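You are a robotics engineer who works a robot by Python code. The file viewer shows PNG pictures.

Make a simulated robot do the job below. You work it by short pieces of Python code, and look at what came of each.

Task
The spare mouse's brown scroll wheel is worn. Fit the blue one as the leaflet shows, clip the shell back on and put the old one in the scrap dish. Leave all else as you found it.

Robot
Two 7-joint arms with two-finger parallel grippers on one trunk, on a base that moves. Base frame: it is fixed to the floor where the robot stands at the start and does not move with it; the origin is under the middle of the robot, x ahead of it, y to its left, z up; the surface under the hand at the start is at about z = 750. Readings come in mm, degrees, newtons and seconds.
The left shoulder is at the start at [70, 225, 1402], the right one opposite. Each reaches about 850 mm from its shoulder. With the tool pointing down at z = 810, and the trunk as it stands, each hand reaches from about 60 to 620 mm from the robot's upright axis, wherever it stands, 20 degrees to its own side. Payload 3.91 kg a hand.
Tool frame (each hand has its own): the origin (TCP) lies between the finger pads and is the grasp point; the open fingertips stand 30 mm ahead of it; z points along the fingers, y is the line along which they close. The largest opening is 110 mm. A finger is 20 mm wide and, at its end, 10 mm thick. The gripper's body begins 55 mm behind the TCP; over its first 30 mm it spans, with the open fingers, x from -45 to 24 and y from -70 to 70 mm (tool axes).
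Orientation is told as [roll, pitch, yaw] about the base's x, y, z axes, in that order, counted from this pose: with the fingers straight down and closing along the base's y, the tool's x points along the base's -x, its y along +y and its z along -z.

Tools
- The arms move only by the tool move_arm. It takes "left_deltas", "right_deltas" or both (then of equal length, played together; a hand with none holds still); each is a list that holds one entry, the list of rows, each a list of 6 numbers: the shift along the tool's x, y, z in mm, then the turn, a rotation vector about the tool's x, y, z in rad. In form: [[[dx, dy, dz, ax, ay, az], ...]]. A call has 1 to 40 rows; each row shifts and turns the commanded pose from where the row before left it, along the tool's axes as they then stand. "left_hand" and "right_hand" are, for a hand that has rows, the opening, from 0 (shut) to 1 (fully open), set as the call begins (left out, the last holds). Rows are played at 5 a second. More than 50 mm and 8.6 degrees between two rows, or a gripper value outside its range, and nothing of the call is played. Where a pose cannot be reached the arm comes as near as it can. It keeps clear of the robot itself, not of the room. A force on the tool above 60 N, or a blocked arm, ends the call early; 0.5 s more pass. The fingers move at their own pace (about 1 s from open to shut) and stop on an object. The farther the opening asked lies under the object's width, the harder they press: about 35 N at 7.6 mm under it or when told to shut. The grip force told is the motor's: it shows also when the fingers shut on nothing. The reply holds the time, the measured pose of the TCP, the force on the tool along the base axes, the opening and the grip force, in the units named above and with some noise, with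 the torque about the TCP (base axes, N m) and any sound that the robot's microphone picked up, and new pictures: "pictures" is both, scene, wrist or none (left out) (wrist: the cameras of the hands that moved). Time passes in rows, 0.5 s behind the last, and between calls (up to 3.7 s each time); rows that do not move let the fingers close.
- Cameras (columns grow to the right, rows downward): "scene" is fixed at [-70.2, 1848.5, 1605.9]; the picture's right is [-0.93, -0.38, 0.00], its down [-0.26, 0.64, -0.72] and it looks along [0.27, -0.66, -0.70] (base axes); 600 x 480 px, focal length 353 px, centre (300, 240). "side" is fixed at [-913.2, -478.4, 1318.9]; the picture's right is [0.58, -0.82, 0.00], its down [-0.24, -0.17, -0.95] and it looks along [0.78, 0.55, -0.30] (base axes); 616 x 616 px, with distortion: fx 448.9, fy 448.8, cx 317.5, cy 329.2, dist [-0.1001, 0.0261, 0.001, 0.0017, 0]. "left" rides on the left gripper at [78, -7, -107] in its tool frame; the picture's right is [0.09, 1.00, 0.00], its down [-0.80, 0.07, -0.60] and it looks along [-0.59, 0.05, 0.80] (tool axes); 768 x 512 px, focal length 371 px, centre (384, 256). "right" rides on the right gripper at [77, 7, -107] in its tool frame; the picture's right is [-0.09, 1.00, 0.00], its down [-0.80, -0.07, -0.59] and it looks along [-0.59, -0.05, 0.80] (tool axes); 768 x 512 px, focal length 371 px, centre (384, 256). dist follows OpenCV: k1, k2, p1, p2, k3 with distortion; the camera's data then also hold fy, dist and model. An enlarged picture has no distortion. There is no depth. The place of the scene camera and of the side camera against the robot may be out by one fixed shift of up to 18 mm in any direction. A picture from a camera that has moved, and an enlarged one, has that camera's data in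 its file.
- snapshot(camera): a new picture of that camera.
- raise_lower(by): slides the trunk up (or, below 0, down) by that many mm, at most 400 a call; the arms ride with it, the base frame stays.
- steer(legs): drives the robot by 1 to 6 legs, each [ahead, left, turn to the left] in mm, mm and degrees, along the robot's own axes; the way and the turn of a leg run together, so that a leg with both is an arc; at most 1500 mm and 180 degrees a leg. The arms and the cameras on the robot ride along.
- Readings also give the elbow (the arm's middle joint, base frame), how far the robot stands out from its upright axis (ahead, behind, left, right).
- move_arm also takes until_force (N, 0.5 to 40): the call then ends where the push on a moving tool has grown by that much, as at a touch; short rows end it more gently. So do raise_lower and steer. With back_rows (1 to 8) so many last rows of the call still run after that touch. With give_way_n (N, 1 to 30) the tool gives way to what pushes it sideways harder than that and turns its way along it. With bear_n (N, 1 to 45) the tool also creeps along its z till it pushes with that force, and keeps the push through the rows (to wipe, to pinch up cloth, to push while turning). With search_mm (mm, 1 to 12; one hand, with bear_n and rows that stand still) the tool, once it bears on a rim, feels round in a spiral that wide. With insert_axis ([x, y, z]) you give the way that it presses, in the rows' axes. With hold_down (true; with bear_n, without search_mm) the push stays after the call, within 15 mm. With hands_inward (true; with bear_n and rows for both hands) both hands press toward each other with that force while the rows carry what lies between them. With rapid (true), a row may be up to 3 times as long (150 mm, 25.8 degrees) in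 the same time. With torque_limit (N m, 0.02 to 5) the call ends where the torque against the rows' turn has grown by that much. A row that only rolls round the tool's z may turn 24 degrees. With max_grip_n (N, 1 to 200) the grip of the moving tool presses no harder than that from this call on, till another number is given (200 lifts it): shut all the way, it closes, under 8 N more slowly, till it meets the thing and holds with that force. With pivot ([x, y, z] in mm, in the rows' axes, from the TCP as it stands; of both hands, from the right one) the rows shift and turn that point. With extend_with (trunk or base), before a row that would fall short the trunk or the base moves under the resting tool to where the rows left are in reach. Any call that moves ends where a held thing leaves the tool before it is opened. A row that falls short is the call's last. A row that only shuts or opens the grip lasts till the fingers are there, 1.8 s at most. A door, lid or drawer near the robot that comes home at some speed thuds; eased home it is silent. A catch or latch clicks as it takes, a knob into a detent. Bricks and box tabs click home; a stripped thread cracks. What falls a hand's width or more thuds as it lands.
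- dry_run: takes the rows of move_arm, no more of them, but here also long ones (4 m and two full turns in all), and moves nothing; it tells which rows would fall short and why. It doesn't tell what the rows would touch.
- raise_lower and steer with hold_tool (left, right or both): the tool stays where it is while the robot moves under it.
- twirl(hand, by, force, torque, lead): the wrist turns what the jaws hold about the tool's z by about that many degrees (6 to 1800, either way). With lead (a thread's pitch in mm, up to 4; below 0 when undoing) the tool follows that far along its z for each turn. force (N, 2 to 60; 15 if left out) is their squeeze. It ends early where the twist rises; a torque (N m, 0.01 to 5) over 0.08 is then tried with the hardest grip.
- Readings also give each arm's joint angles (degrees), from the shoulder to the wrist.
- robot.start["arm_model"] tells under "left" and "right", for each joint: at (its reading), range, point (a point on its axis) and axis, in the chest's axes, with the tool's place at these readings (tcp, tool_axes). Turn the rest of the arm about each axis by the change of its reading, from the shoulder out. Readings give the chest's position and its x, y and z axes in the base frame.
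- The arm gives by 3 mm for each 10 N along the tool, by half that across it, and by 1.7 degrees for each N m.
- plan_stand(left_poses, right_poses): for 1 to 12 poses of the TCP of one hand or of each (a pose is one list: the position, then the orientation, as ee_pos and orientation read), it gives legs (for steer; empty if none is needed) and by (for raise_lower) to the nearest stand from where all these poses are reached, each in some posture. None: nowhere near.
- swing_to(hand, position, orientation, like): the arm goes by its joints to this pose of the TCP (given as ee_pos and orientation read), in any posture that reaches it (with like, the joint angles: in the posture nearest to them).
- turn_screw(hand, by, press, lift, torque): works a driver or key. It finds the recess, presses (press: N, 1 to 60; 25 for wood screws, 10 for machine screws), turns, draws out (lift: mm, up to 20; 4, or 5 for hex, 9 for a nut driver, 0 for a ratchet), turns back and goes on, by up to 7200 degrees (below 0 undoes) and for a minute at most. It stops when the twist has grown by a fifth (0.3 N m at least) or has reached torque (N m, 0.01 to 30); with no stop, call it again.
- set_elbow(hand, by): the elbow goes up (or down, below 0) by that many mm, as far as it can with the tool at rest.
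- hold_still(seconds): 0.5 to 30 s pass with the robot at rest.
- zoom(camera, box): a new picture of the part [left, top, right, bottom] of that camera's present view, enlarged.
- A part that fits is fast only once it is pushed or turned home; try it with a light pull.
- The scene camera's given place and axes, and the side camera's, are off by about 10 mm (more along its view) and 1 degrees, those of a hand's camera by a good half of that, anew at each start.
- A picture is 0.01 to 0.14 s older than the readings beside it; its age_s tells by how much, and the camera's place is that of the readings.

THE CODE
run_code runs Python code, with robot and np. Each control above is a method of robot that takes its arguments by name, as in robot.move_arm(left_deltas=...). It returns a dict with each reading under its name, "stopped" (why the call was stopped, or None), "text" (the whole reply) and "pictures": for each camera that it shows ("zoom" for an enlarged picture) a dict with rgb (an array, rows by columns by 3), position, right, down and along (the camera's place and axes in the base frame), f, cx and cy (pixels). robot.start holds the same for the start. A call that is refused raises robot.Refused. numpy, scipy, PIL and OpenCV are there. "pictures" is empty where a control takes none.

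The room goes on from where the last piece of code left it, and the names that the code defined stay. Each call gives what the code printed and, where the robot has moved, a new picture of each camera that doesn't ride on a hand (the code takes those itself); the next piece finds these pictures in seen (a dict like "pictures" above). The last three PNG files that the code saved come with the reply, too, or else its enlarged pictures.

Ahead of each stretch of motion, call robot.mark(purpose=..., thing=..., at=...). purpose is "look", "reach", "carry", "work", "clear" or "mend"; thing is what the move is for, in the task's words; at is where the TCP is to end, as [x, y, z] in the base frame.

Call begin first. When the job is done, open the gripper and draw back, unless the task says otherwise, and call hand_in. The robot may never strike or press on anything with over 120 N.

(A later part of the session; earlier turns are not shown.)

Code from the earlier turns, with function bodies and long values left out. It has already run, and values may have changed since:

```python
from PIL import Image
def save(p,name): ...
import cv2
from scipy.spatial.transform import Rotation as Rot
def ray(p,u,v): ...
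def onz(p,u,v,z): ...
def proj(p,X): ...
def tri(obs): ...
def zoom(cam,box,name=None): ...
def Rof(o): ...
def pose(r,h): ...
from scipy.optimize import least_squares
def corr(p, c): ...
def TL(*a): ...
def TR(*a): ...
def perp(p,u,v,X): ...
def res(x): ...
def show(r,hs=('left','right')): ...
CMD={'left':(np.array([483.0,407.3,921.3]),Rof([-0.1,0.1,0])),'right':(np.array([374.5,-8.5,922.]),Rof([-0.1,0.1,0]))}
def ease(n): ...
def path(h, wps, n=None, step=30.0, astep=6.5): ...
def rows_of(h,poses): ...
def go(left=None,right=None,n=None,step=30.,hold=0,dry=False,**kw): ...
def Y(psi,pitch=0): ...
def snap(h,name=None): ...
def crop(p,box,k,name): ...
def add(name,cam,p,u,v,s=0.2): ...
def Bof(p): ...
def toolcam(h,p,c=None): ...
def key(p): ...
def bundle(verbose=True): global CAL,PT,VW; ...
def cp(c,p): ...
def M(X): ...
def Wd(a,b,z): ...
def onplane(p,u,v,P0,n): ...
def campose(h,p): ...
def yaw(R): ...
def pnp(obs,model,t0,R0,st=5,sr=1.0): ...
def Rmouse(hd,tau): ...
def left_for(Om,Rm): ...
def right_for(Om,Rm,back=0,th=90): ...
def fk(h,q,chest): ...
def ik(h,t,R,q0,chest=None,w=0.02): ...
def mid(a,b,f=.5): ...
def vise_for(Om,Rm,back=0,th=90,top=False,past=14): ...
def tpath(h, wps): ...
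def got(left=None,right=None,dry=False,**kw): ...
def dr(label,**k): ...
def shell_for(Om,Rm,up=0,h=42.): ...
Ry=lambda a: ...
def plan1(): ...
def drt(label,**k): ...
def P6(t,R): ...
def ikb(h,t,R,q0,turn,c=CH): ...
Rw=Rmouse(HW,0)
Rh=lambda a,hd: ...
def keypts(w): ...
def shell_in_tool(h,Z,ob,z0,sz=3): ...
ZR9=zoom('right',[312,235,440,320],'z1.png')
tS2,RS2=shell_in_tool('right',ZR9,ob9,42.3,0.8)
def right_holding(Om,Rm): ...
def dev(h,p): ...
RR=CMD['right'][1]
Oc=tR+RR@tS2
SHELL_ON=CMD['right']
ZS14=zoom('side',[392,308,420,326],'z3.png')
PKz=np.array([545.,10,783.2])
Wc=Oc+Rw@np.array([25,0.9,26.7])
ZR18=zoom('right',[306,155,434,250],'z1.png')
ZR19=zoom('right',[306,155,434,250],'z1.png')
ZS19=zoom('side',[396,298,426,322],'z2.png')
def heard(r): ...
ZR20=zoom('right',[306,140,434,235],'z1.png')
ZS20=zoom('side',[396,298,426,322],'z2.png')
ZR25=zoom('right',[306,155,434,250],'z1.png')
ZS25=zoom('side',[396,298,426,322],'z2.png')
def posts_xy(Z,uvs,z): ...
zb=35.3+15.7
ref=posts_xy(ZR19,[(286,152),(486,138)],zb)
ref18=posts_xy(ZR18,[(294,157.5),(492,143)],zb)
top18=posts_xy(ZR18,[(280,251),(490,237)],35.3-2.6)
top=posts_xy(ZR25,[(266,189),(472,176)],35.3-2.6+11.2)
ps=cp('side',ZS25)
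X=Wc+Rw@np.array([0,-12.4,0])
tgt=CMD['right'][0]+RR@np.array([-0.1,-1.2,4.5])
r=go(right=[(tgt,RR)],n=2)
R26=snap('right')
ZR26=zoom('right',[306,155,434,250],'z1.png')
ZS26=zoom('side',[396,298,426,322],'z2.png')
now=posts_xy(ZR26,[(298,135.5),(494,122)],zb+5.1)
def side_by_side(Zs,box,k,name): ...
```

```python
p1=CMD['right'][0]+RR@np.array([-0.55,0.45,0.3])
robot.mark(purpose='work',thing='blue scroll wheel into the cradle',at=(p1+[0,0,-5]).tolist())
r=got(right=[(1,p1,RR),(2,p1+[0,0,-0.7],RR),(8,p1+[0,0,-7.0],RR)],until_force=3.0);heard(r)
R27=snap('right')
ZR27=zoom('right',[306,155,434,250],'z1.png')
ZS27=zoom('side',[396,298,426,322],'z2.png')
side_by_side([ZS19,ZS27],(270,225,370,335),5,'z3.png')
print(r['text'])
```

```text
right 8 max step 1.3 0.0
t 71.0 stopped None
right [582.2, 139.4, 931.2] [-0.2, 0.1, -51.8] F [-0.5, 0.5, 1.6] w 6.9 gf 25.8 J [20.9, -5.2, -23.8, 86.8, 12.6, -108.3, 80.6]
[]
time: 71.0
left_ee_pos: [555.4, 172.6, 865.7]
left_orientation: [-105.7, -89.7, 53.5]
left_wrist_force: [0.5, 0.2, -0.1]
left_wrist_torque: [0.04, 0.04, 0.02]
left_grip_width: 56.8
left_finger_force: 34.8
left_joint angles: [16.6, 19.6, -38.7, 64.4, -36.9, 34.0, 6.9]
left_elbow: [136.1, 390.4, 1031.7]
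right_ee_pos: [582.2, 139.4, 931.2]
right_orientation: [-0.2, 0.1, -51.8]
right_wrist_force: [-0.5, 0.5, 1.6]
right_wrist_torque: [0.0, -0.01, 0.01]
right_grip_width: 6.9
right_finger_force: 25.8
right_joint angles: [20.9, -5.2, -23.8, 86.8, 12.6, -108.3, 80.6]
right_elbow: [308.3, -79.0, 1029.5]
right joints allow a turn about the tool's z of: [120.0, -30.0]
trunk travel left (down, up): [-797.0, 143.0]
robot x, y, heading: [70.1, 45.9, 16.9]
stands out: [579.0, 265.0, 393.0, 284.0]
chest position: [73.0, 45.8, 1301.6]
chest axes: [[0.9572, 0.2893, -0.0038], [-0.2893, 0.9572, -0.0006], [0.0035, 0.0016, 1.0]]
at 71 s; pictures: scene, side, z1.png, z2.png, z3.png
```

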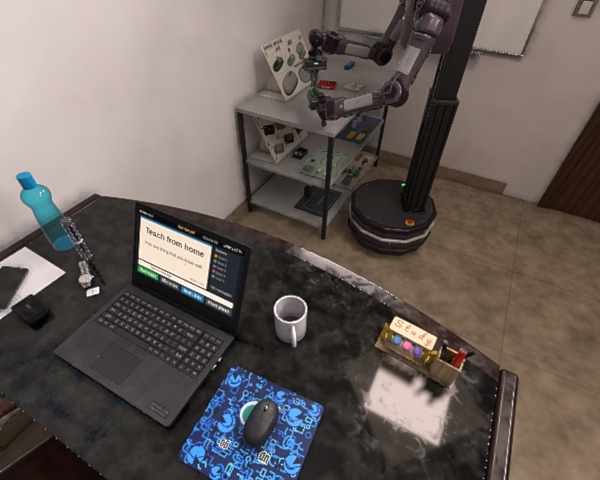

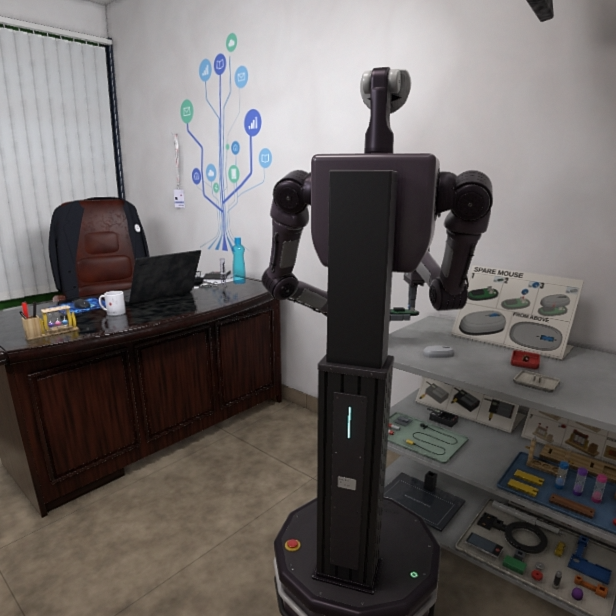

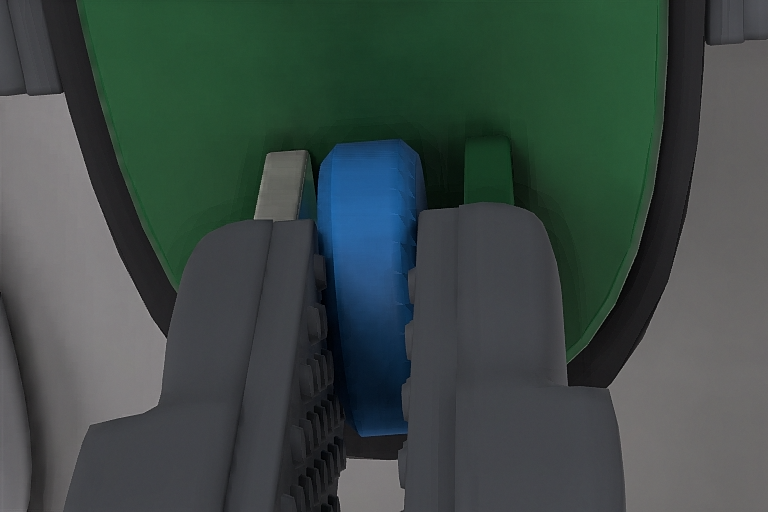

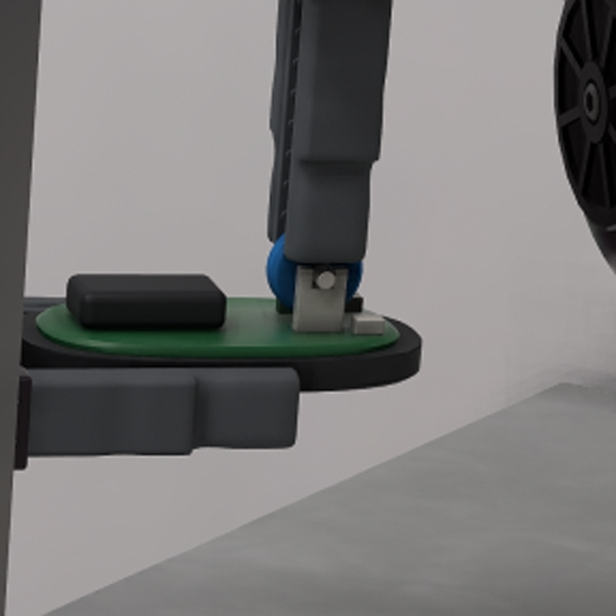

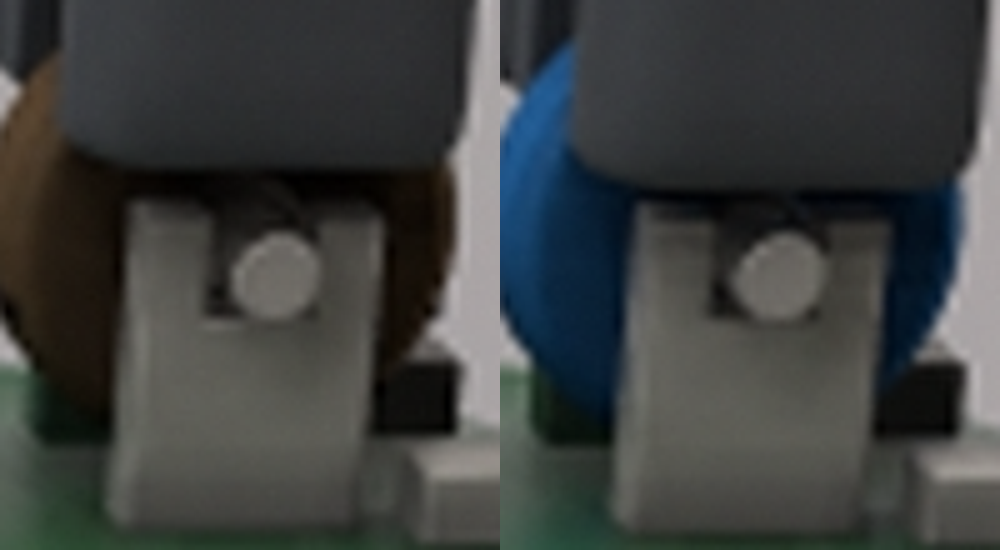

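```python
p1=CMD['right'][0]
r=got(right=[(4,p1+[0,0,-3.0],RR),(6,p1+[0,0,-3.0],RR)],until_force=6.0);heard(r)
R28=snap('right')
ZR28=zoom('right',[306,155,434,250],'z1.png')
ZS28=zoom('side',[396,298,426,322],'z2.png')
side_by_side([ZS19,ZS28],(270,225,370,335),5,'z3.png')
print(r['text'])
```

```text
right 6 max step 1.2 0.0
t 72.4 stopped None
right [581.3, 137.9, 928.4] [0.1, 0.2, -51.8] F [-0.8, 0.3, 5.9] w 6.9 gf 26.7 J [20.7, -5.1, -23.7, 86.9, 12.7, -108.0, 80.6]
['left_mean force: [0.02, -0.47, -0.07]', 'right_mean force: [0.01, 0.51, 5.14]']
time: 72.4
left_ee_pos: [555.4, 172.6, 865.5]
left_orientation: [-54.2, -89.6, 2.1]
left_wrist_force: [-0.1, -1.4, -0.3]
left_mean force: [0.02, -0.47, -0.07]
left_wrist_torque: [0.19, 0.2, -0.03]
left_grip_width: 56.8
left_finger_force: 34.3
left_joint angles: [16.5, 19.6, -38.7, 64.5, -37.0, 33.7, 7.0]
left_elbow: [136.1, 390.4, 1031.7]
right_ee_pos: [581.3, 137.9, 928.4]
right_orientation: [0.1, 0.2, -51.8]
right_wrist_force: [-0.8, 0.3, 5.9]
right_mean force: [0.01, 0.51, 5.14]
right_wrist_torque: [0.08, -0.05, 0.01]
right_grip_width: 6.9
right_finger_force: 26.7
right_joint angles: [20.7, -5.1, -23.7, 86.9, 12.7, -108.0, 80.6]
right_elbow: [309.1, -82.4, 1030.8]
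right joints allow a turn about the tool's z of: [130.0, -40.0]
trunk travel left (down, up): [-797.0, 143.0]
robot x, y, heading: [70.1, 45.9, 16.9]
stands out: [579.0, 265.0, 393.0, 284.0]
chest position: [73.0, 45.9, 1301.6]
chest axes: [[0.9572, 0.2893, -0.0038], [-0.2893, 0.9572, -0.0006], [0.0034, 0.0017, 1.0]]
at 72 s; pictures: scene, side, z1.png, z2.png, z3.png
```

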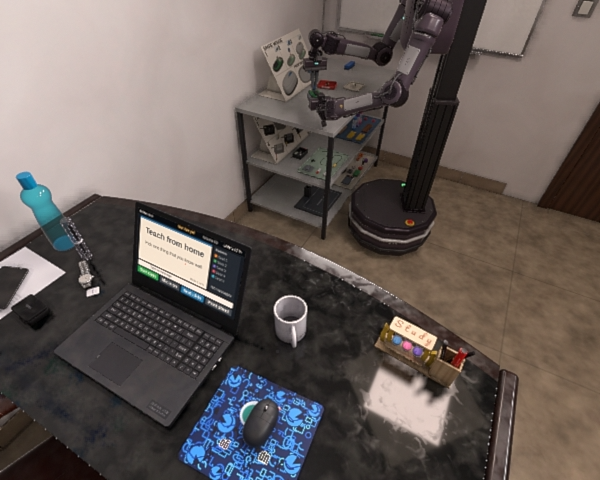

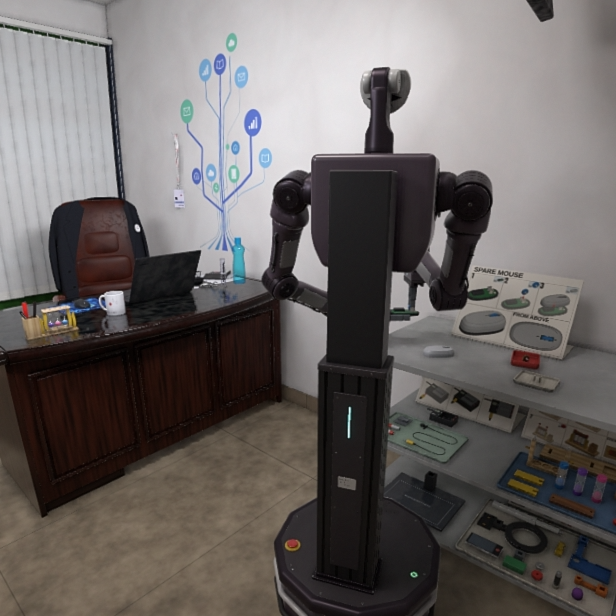

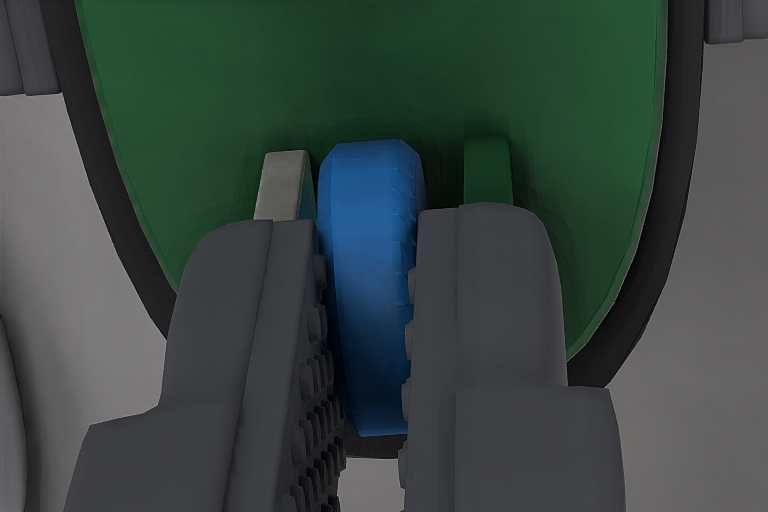

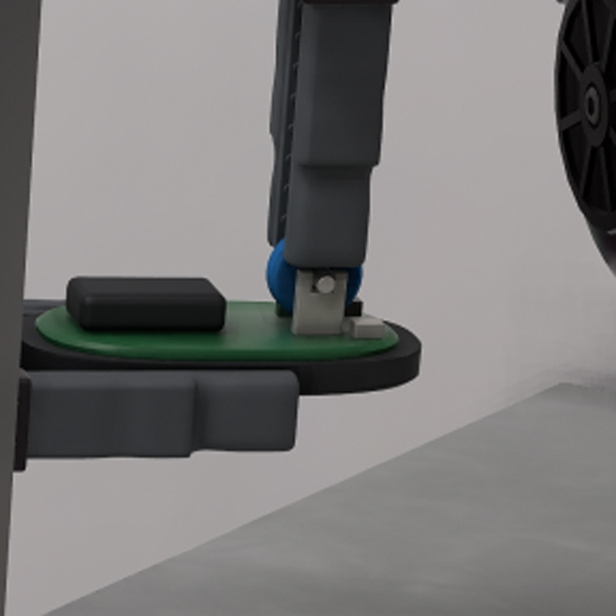

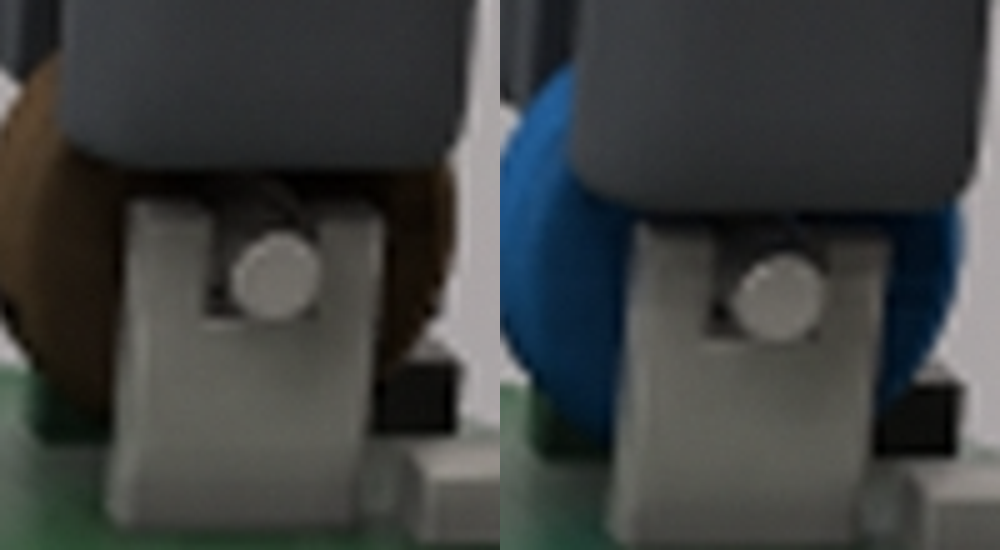

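```python
p1=CMD['right'][0]
r=got(right=[(4,p1+[0,0,-3.8],RR),(6,p1+[0,0,-3.8],RR)],until_force=8.0);heard(r)
ZS29=zoom('side',[396,298,426,322],'z2.png')
side_by_side([ZS19,ZS29],(270,225,370,335),5,'z3.png')
print(r['text'])
```

```text
right 6 max step 1.5 0.0
t 73.8 stopped None
right [581.1, 139.0, 927.0] [0.1, 0.0, -51.8] F [-0.5, -2.3, 10.6] w 6.9 gf 26.2 J [20.7, -5.1, -23.9, 86.5, 12.7, -107.5, 80.6]
['left_mean force: [0.03, 2.59, -4.26]', 'right_mean force: [-0.15, -2.39, 9.38]']
time: 73.8
left_ee_pos: [556.2, 173.0, 864.6]
left_orientation: [-40.9, -89.4, -11.2]
left_wrist_force: [-0.4, 3.1, -3.8]
left_mean force: [0.03, 2.59, -4.26]
left_wrist_torque: [0.22, 0.29, 0.1]
left_grip_width: 56.8
left_finger_force: 34.6
left_joint angles: [16.4, 19.7, -38.6, 64.6, -36.9, 33.5, 7.1]
left_elbow: [136.9, 394.0, 1032.1]
right_ee_pos: [581.1, 139.0, 927.0]
right_orientation: [0.1, 0.0, -51.8]
right_wrist_force: [-0.5, -2.3, 10.6]
right_mean force: [-0.15, -2.39, 9.38]
right_wrist_torque: [-0.03, -0.04, -0.03]
right_grip_width: 6.9
right_finger_force: 26.2
right_joint angles: [20.7, -5.1, -23.9, 86.5, 12.7, -107.5, 80.6]
right_elbow: [309.1, -82.4, 1030.8]
right joints allow a turn about the tool's z of: [130.0, -40.0]
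trunk travel left (down, up): [-797.0, 143.0]
robot x, y, heading: [70.1, 45.9, 16.9]
stands out: [580.0, 265.0, 393.0, 284.0]
chest position: [73.0, 45.9, 1301.6]
chest axes: [[0.9572, 0.2893, -0.0038], [-0.2893, 0.9572, -0.0006], [0.0035, 0.0017, 1.0]]
at 74 s; pictures: scene, side, z2.png, z3.png
```

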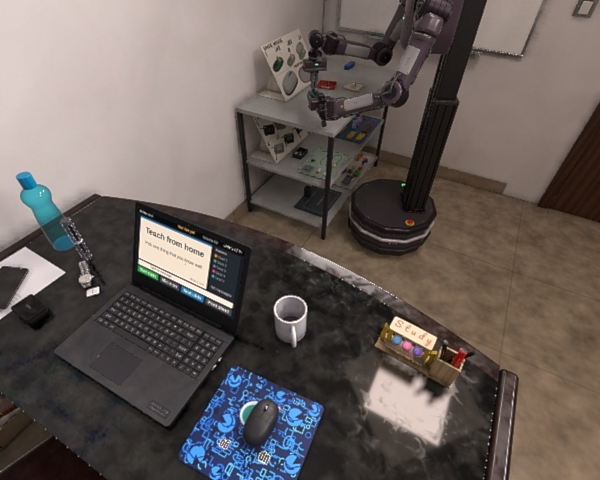

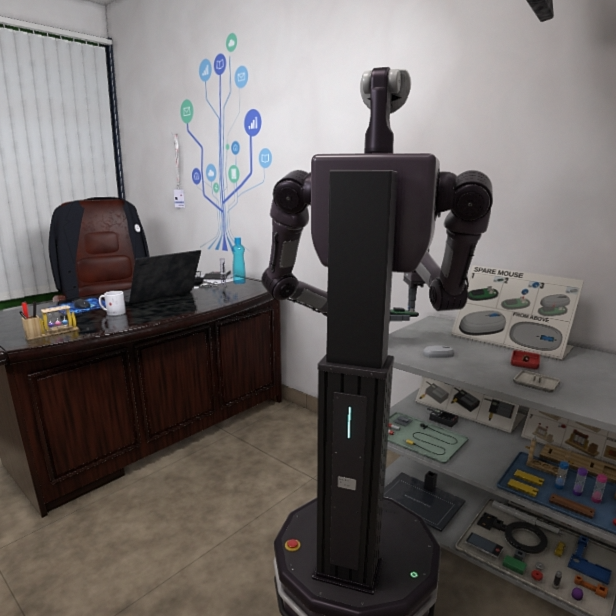

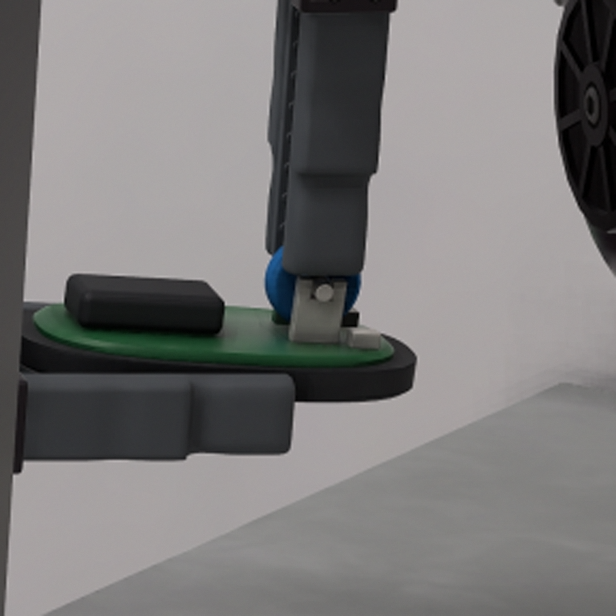

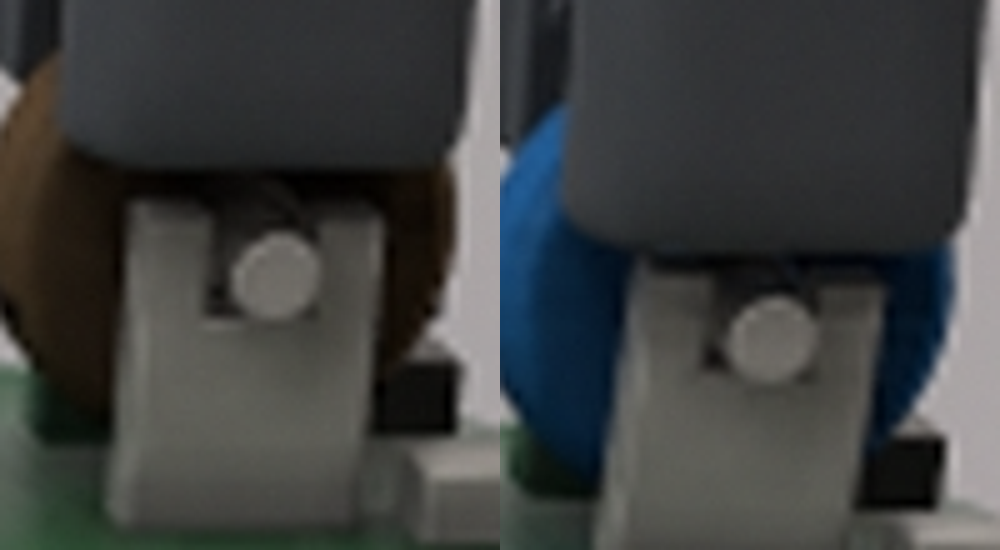

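```python
p1=CMD['right'][0]
robot.mark(purpose='clear',thing='blue scroll wheel',at=(p1+[0,0,27]).tolist())
r=got(right=[(2,p1+[0,0,5.5],RR)]);heard(r)
ZS30=zoom('side',[396,298,426,322])
r=got(right=[(2,p1+[0,0,5.5],RR),(3,p1+[0,0,10],RR),(5,p1+[0,0,27],RR)],right_hand=76/110);heard(r)
R31=snap('right','r.png');dev('right',R31)
ZR31=zoom('right',[306,140,434,235],'z1.png')
ZS31=zoom('side',[396,298,426,322],'z2.png')
```

```text
right 2 max step 2.8 0.0
t 74.7 stopped None
right [582.2, 137.8, 929.1] [0.0, 0.0, -51.9] F [0.6, -0.9, 3.5] w 6.9 gf 26.2 J [20.8, -5.0, -23.9, 86.8, 12.7, -108.0, 80.6]
[]
right 5 max step 9.9 0.0
t 77.0 stopped None
right [580.7, 139.4, 950.7] [-0.3, -0.1, -51.8] F [0.2, 0.0, 0.5] w 75.3 gf 0.2 J [22.0, -4.8, -24.4, 88.8, 12.9, -111.4, 81.0]
[]
right cam-cmd [-1.4  1.2  0.4] read-cmd [-0.   1.7  1.7] [-0.05  0.03  0.1 ]
at 77 s; pictures: scene, side, r.png, z1.png, z2.png
```

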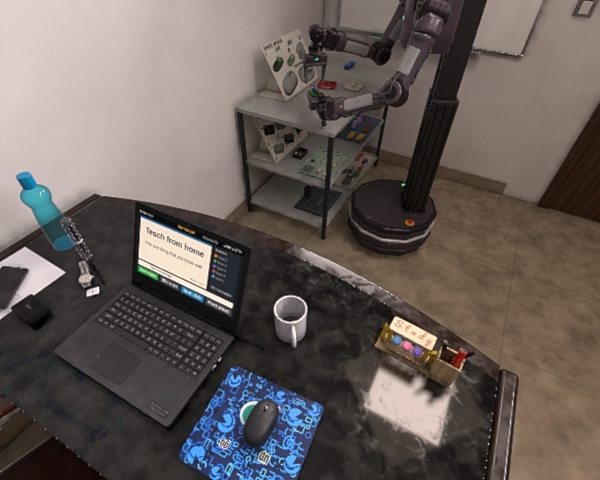

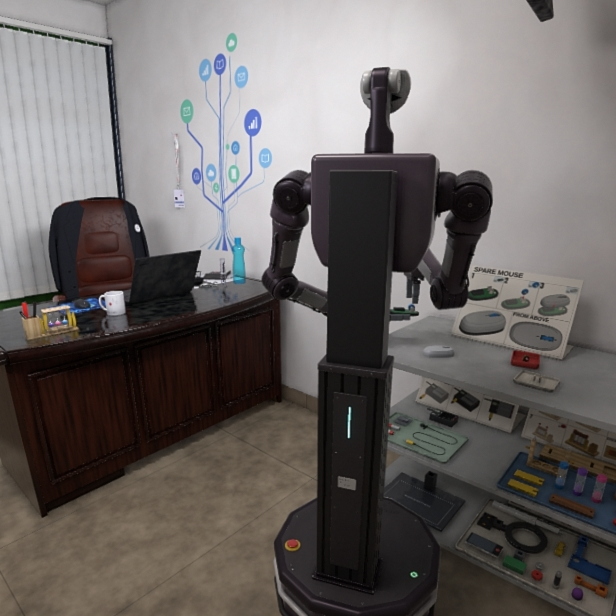

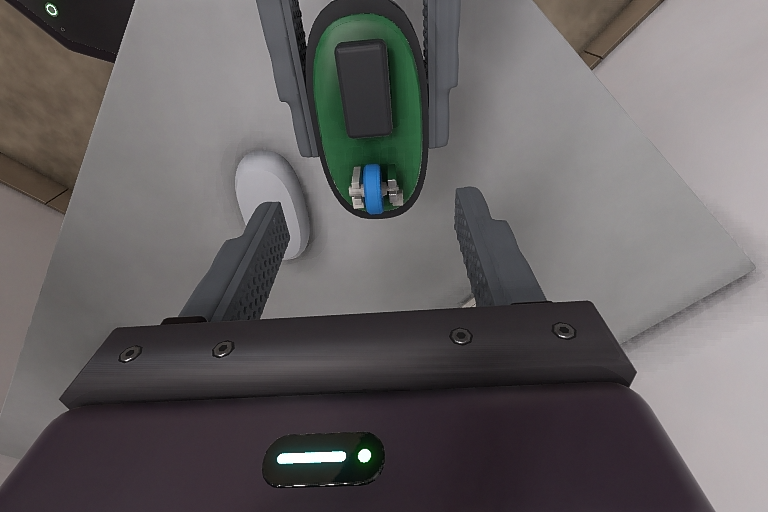

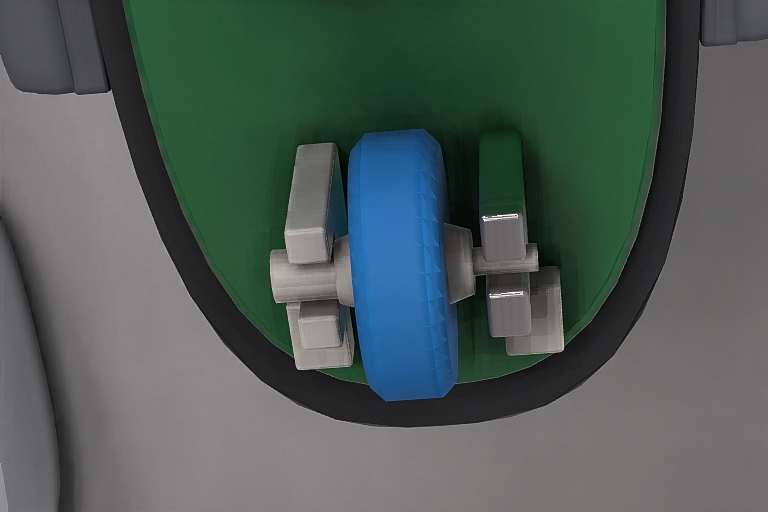

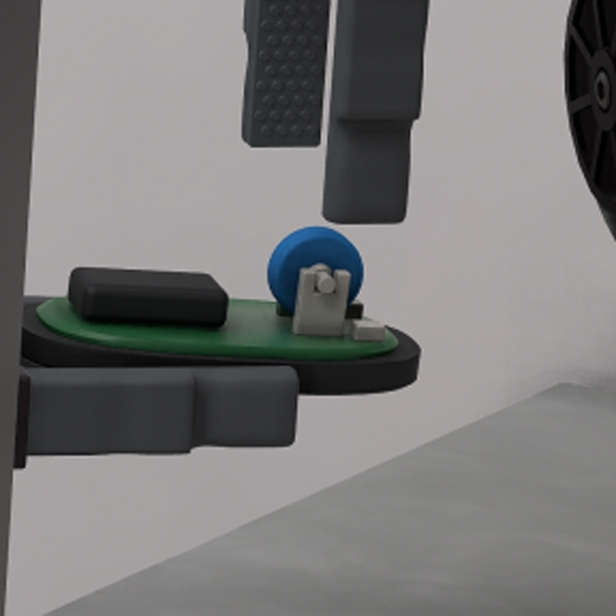

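```python
def gray(Z): return cv2.cvtColor(Z['rgb'],cv2.COLOR_RGB2GRAY).astype(np.float32)
def reg(Za,Zb,mask,mode=cv2.MOTION_EUCLIDEAN):
    W=np.eye(2,3,dtype=np.float32)
    a,b=gray(Za),gray(Zb)
    from scipy.ndimage import gaussian_filter,map_coordinates
    ys,xs=np.nonzero(mask);c=np.array([xs.mean(),ys.mean()]);x=np.zeros(3)
    for s in (4,2,1):
        A=gaussian_filter(a,s);B=gaussian_filter(b,s)
        def f(x):
            th=np.radians(x[2]);X=c[0]+np.cos(th)*(xs-c[0])-np.sin(th)*(ys-c[1])+x[0];Yy=c[1]+np.sin(th)*(xs-c[0])+np.cos(th)*(ys-c[1])+x[1]
            return map_coordinates(B,[Yy,X],order=1)-A[ys,xs]
        x=least_squares(f,x,loss='soft_l1',f_scale=4,diff_step=None,x_scale=1).x
    return c,x
mk=np.zeros((616,616),bool);mk[265:355,45:255]=1;mk[318:398,305:430]=1
c_,x_=reg(ZS20,ZS31,mk);print(c_,x_)
ps=cp('side',ZS31);Obase=Oc+Rw@np.array([0,0.9,4.]);print(proj(ps,Obase))
```

```text
[224.75951557 326.10899654] [1.16457979 0.70229981 2.92188771]
[211.38253488 349.57514445]
at 77 s; pictures: none, as the robot has not moved
```

```python
tl_,Rl_=CMD['left'];piv=tl_+Rl_@np.array([-7.7,0,15.])
Q=Rot.from_rotvec(np.radians(-2.9)*Rw[:,1]).as_matrix()
lev=(piv+Q@(tl_-piv),Q@Rl_)
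pc=CMD['right'][0]
Rw_=[(1,pc+[-2,-8,1],RR),(4,np.array([556,60,938.]),RR),(7,np.array([546,14,875.]),RR),(10,PKz+[0,0,36],RR)]
Lw=[(4,tl_,Rl_),(9,*lev)]
got(left=Lw,right=Rw_,dry=True)
robot.mark(purpose='reach',thing='spare mouse shell',at=PKz.tolist())
r=got(left=Lw,right=Rw_);heard(r)
R32=snap('right','r.png');dev('right',R32)
ZR32=zoom('right',[310,190,438,275],'z1.png')
ZS32=zoom('side',[396,298,426,322],'z2.png')
print(reg(ZS20,ZS32,mk))
```

```text
left 10 max step 0.3 0.6
right 10 max step 30.3 0.0
every row is in reach
left 10 max step 0.3 0.6
right 10 max step 30.3 0.0
t 79.4 stopped None
left [556.0, 171.2, 865.7] [-171.7, -86.9, 119.5] F [0.7, 0.1, -0.1] w 56.8 gf 34.9 J [17.4, 18.5, -39.3, 61.3, -37.0, 38.3, 5.8]
right [544.8, 12.9, 818.5] [-0.3, -0.1, -51.8] F [0.1, -0.2, 0.4] w 75.3 gf 0.0 J [0.2, 1.2, -12.1, 94.6, 13.0, -94.7, 67.8]
[]
right cam-cmd [-0.9  2.6 -1.2] read-cmd [-0.2  2.9 -0.7] [-0.13  0.19  0.06]
(array([224.75951557, 326.10899654]), array([3.44082569, 0.56221329, 0.34806427]))
at 79 s; pictures: scene, side, r.png, z1.png, z2.png
```

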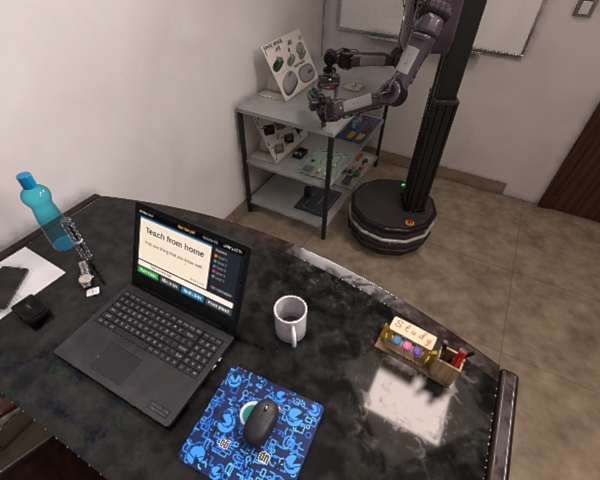

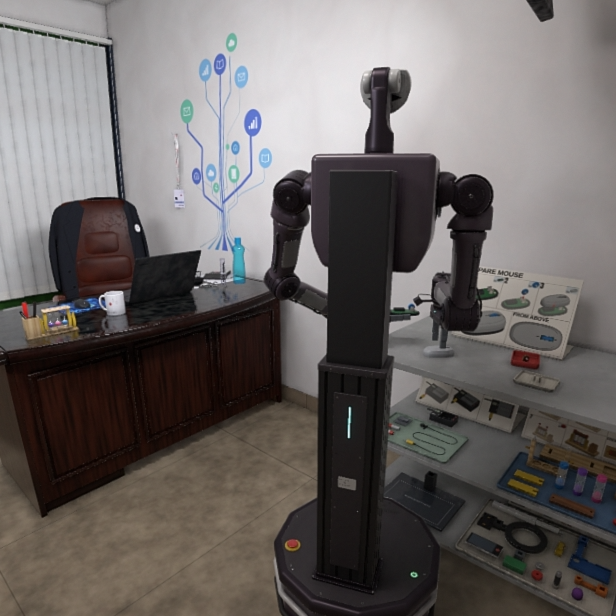

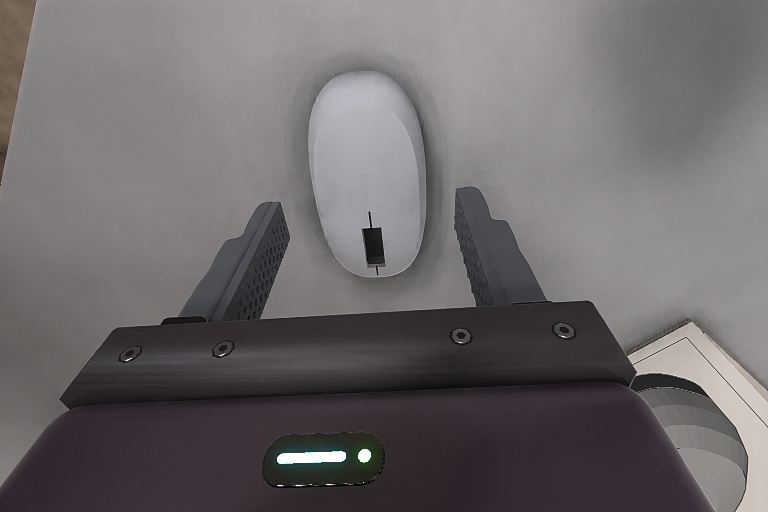

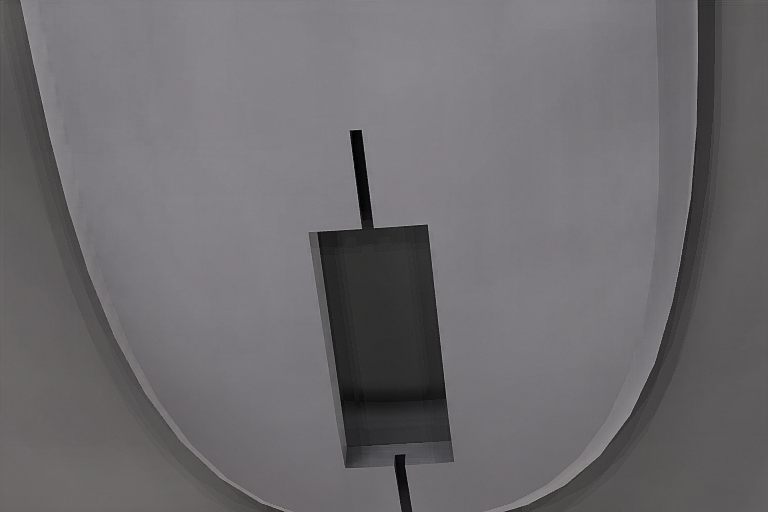

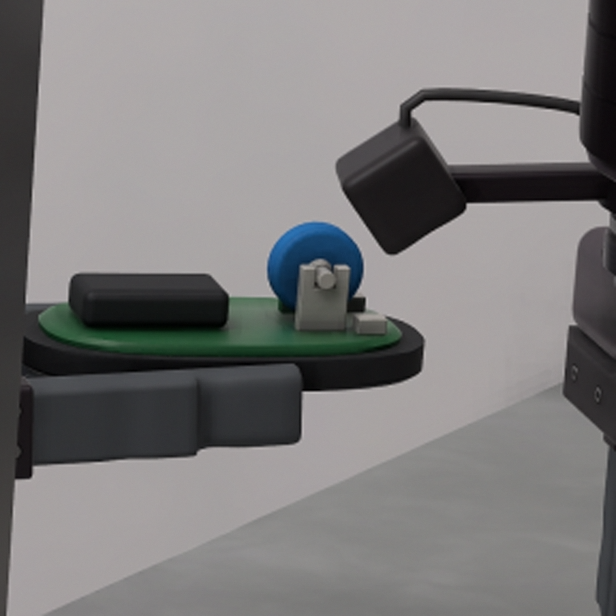

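```python
ob32={'lr':(355.5,130),'rr':(308.5,232.5),'rl':(428,224.5),'fr':(346,468),'fl':(454.5,461.5)}
t32,R32_=shell_in_tool('right',ZR32,ob32,42.36+35.2,0.8)
d=t32-np.array([-1.0,-0.27,42.4]);print(d)
# the hand stands about 2.7 mm off its aim in y; aim at the place where the shell was let go, shifted 0.4 mm
tgt=np.array([545.2,10.0,783.6])
print('by camera',np.array([544.4,12.7,818.3])+RR@d)
```

```text
mouse in tool [-2.98 -1.08 77.55] [ 0.05  0.01 -0.09] 0.39
[-1.98117086 -0.8128869  35.14777404]
by camera [544.94000697  10.57427826 783.15541944]
at 79 s; pictures: none, as the robot has not moved
```

```python
tgt=np.array([545.2,10.2,783.4])
r=go(right=[(tgt,RR)],n=5)
r=go(right=[(tgt,RR)],n=1,right_hand=0.0,max_grip_n=30);heard(r)
R33=snap('right');dev('right',R33)
ZR33=zoom('right',[312,235,440,320],'z1.png')
```

```text
t 80.8 stopped None
right [544.3, 11.6, 783.8] [-0.5, -0.1, -51.9] F [-0.1, 0.3, 0.4] w 75.3 gf 0.0 J [0.2, -0.1, -10.9, 88.7, 12.8, -89.0, 66.9]
t 82.1 stopped None
right [544.1, 11.2, 785.4] [-0.2, -0.3, -52.0] F [0.7, -0.5, 1.9] w 57.3 gf 28.0 J [0.0, -0.1, -11.0, 89.0, 12.8, -88.9, 66.9]
['left_mean force: [-0.22, -0.44, -0.14]', 'right_mean force: [-0.06, -0.06, 0.67]']
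right cam-cmd [0.1 1.9 1.9] read-cmd [-1.1  1.   2. ] [-0.15 -0.15  0.01]
at 82 s; pictures: scene, side, z1.png
```

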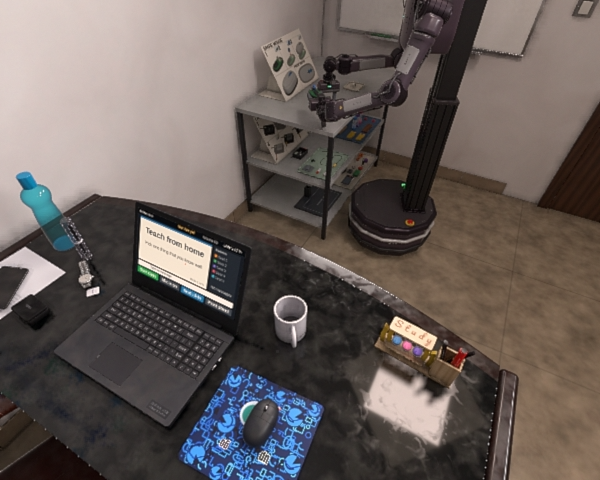

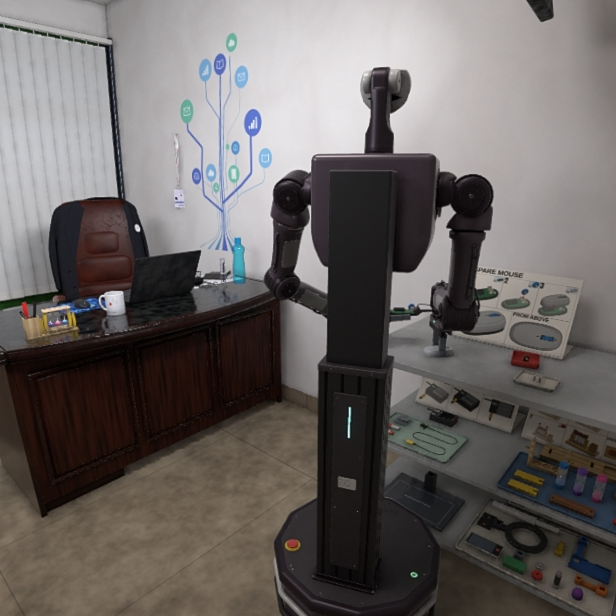

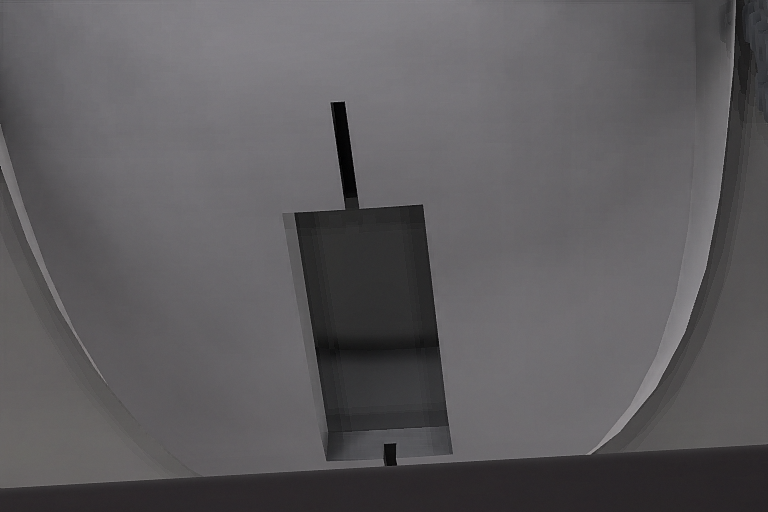

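```python
ob33={'lr':(337.5,102),'rr':(282.5,213),'rl':(423.5,205),'fr':(326.5,461),'fl':(453,454)}
tS3,RS3=shell_in_tool('right',ZR33,ob33,43.6,0.8)
seat=SHELL_ON[0]+RR@(tS2-tS3)+Rw@np.array([0.8,0.7,-0.3])+np.array([0.3,-0.8,0]);print(seat)
pc=CMD['right'][0]
Rw_=[(1,pc+[0,0,8],RR),(3,pc+[0,2,55],RR),(6,np.array([546,22,900.]),RR),(9,np.array([553,85,951.]),RR),(12,seat+[-1,-4,41],RR),(13,seat+[0,0,39],RR),(17,seat+[0,0,13],RR)]
got(right=Rw_,dry=True)
print([t.round().tolist() for t,R in tpath('right',Rw_)])
robot.mark(purpose='carry',thing='spare mouse shell onto the base',at=seat.tolist())
r=got(right=Rw_);heard(r)
R34=snap('right','r.png');dev('right',R34)
ZR34=zoom('right',[312,235,440,320],'z1.png')
ZS34=zoom('side',[392,308,420,326],'z2.png')
```

```text
mouse in tool [-2.16 -0.14 43.58] [ 0.06  0.03 -0.19] 0.34
[565.17116174 158.86554797 913.28062984]
right 17 max step 31.5 0.0
every row is in reach
[[545.0, 10.0, 791.0], [545.0, 11.0, 812.0], [545.0, 12.0, 838.0], [545.0, 14.0, 860.0], [546.0, 17.0, 881.0], [546.0, 22.0, 900.0], [547.0, 36.0, 921.0], [550.0, 60.0, 941.0], [553.0, 85.0, 951.0], [557.0, 112.0, 953.0], [561.0, 139.0, 954.0], [564.0, 155.0, 954.0], [565.0, 159.0, 952.0], [565.0, 159.0, 949.0], [565.0, 159.0, 943.0], [565.0, 159.0, 936.0], [565.0, 159.0, 926.0]]
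right 17 max step 31.5 0.0
t 85.9 stopped None
right [565.4, 160.7, 925.9] [-0.3, -0.3, -52.0] F [-0.1, 0.2, 0.1] w 57.2 gf 27.4 J [20.7, -6.3, -26.9, 86.0, 12.5, -107.5, 84.1]
[]
right cam-cmd [-1.6  2.  -0.4] read-cmd [ 0.2  1.8 -0.4] [-0.12  0.    0.02]
at 86 s; pictures: scene, side, r.png, z1.png, z2.png
```

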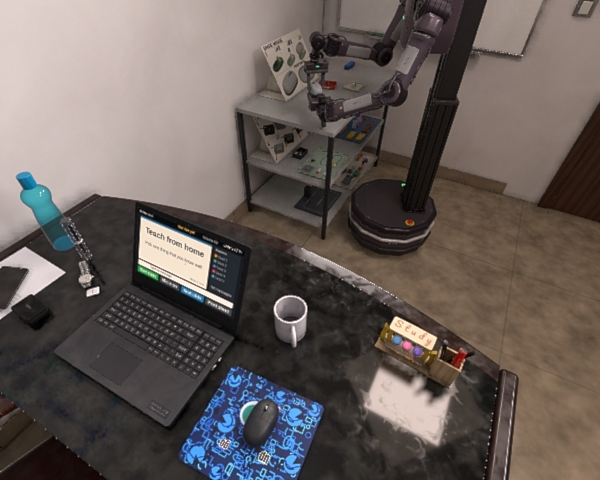

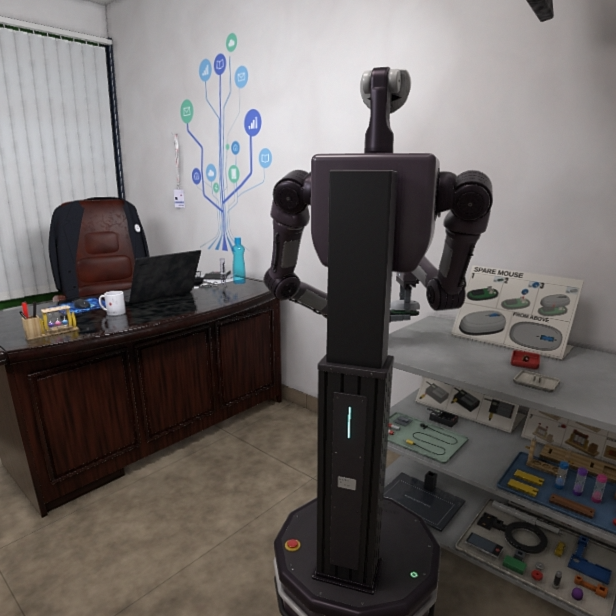

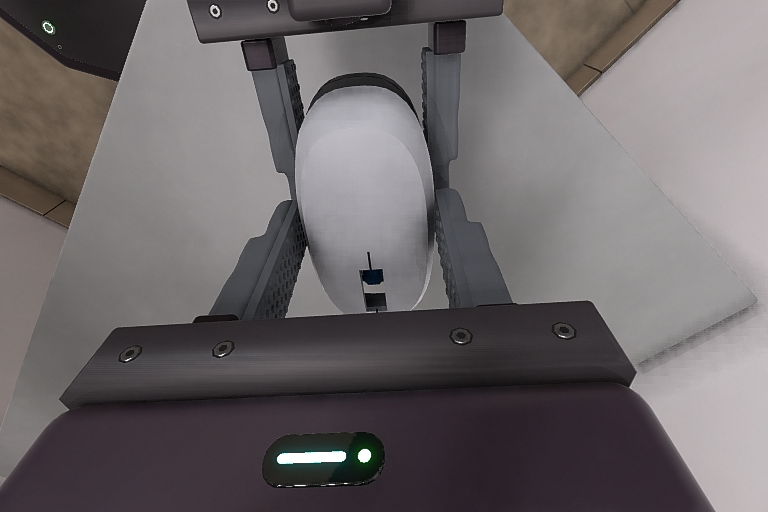

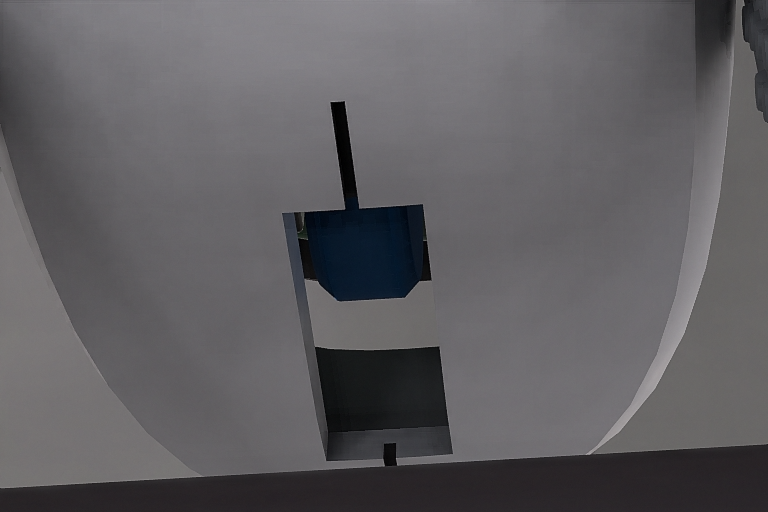

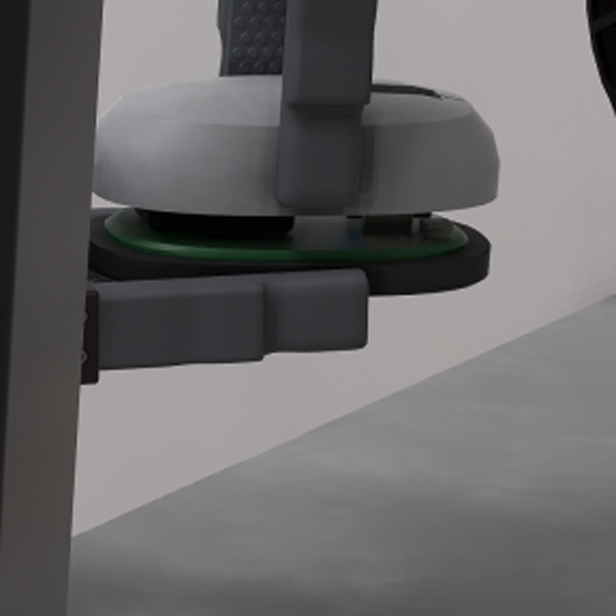

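```python
ZR34b=zoom('right',[296,60,424,145],'z1.png')
pt=toolcam('right',ZR34)
gap=13.7
print('wheel front',onz(pt,372,299,43.6+gap-34.9).round(2),'slot centre',(tS3+RS3@np.array([25,0,34.3])).round(2))
p9=toolcam('right',ZR9);print('ref shut: wheel front',onz(p9,376,428,42.36-34.9).round(2),'slot',(tS2+RS2@np.array([25,0,34.3])).round(2))
print('base front',onz(pt,431,280,43.6+gap-8.3).round(2),onz(pt,308,280,43.6+gap-8.3).round(2))
print('shell front rim inner',onz(pt,440,347,43.6-8.3).round(2),onz(pt,317,348,43.6-8.3).round(2),onz(pt,375,350,43.6-8.3).round(2))
side_by_side([ZS14,ZS34],(400,150,520,310),4,'z2.png')
```

```text
wheel front [-34.52  -1.36  22.4 ] slot centre [-27.18  -0.25   9.3 ]
ref shut: wheel front [-34.34  -0.66   7.46] slot [-26.45  -0.35   8.08]
base front [-55.61   1.44  49.  ] [-54.63 -10.28  49.  ]
shell front rim inner [-51.84   2.64  35.3 ] [-51.05  -8.36  35.3 ] [-51.72  -3.2   35.3 ]
at 86 s; pictures: z1.png, z2.png
```

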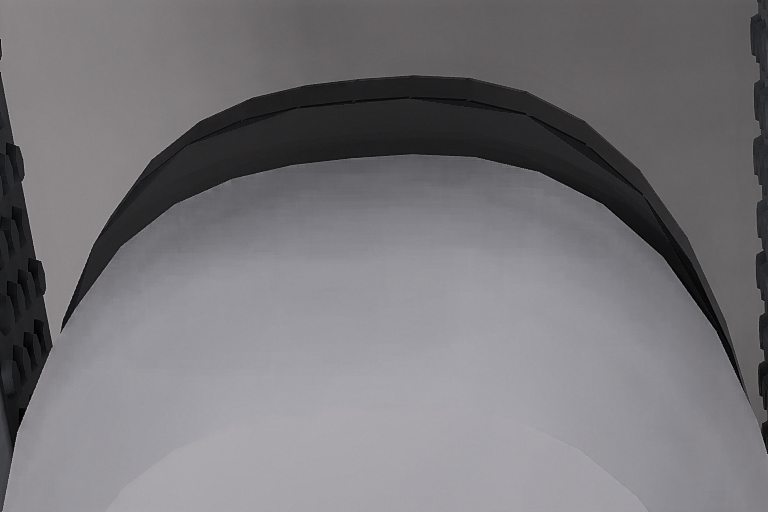

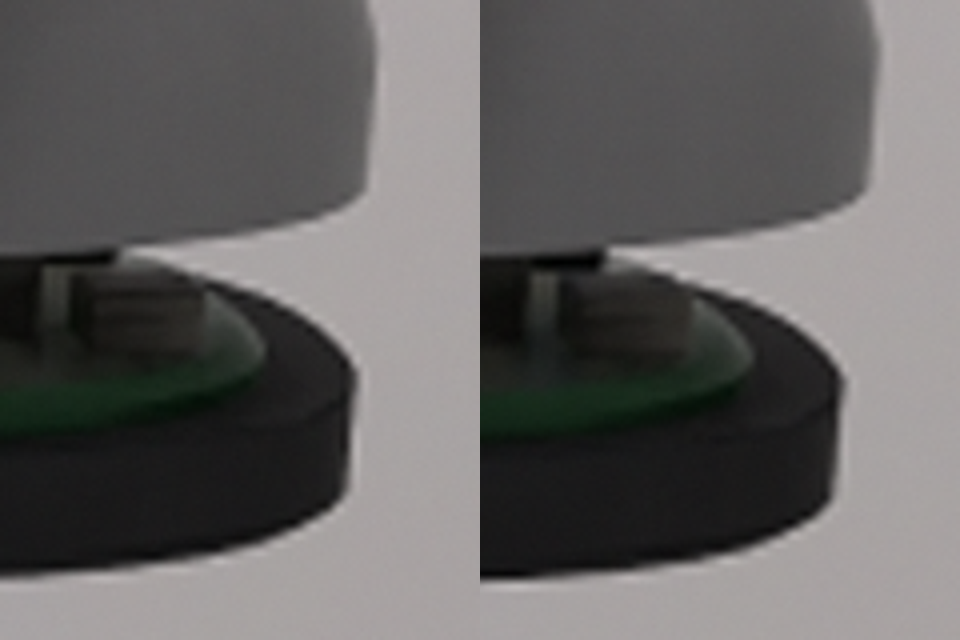

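```python
pb=toolcam('right',ZR34b)
for (b_,s_) in [((411,98),(413,154)),((528,114),(541,172)),((298,108),(290,165))]:
    B_=onz(pb,*b_,43.6+gap-8.3);S_=onz(pb,*s_,43.6-8.3);print(B_.round(2),S_.round(2),(B_-S_).round(2))
```

```text
[52.49  3.12 49.  ] [51.87  3.81 35.3 ] [ 0.62 -0.69 13.7 ]
[50.84 10.81 49.  ] [50.16 11.61 35.3 ] [ 0.69 -0.81 13.7 ]
[52.53 -4.47 49.  ] [51.9  -3.87 35.3 ] [ 0.63 -0.61 13.7 ]
at 86 s; pictures: none, as the robot has not moved
```

```python
tgt=CMD['right'][0]+RR@np.array([0.7,-0.7,6.5])
r=go(right=[(tgt,RR)],n=3);heard(r)
R35=snap('right');dev('right',R35)
ZR35=zoom('right',[312,235,440,320],'z1.png')
ZR35b=zoom('right',[296,60,424,145],'z2.png')
ZS35=zoom('side',[392,308,420,326],'z3.png')
```

```text
t 86.7 stopped None
right [564.5, 159.8, 920.1] [-0.3, -0.3, -52.0] F [0.1, -0.6, -0.6] w 57.2 gf 27.5 J [20.3, -6.3, -26.9, 85.4, 12.6, -106.7, 84.0]
[]
right cam-cmd [0.6 0.6 0.5] read-cmd [0.3 0.8 0.3] [-0.14  0.12  0.14]
at 87 s; pictures: scene, side, z1.png, z2.png, z3.png
```

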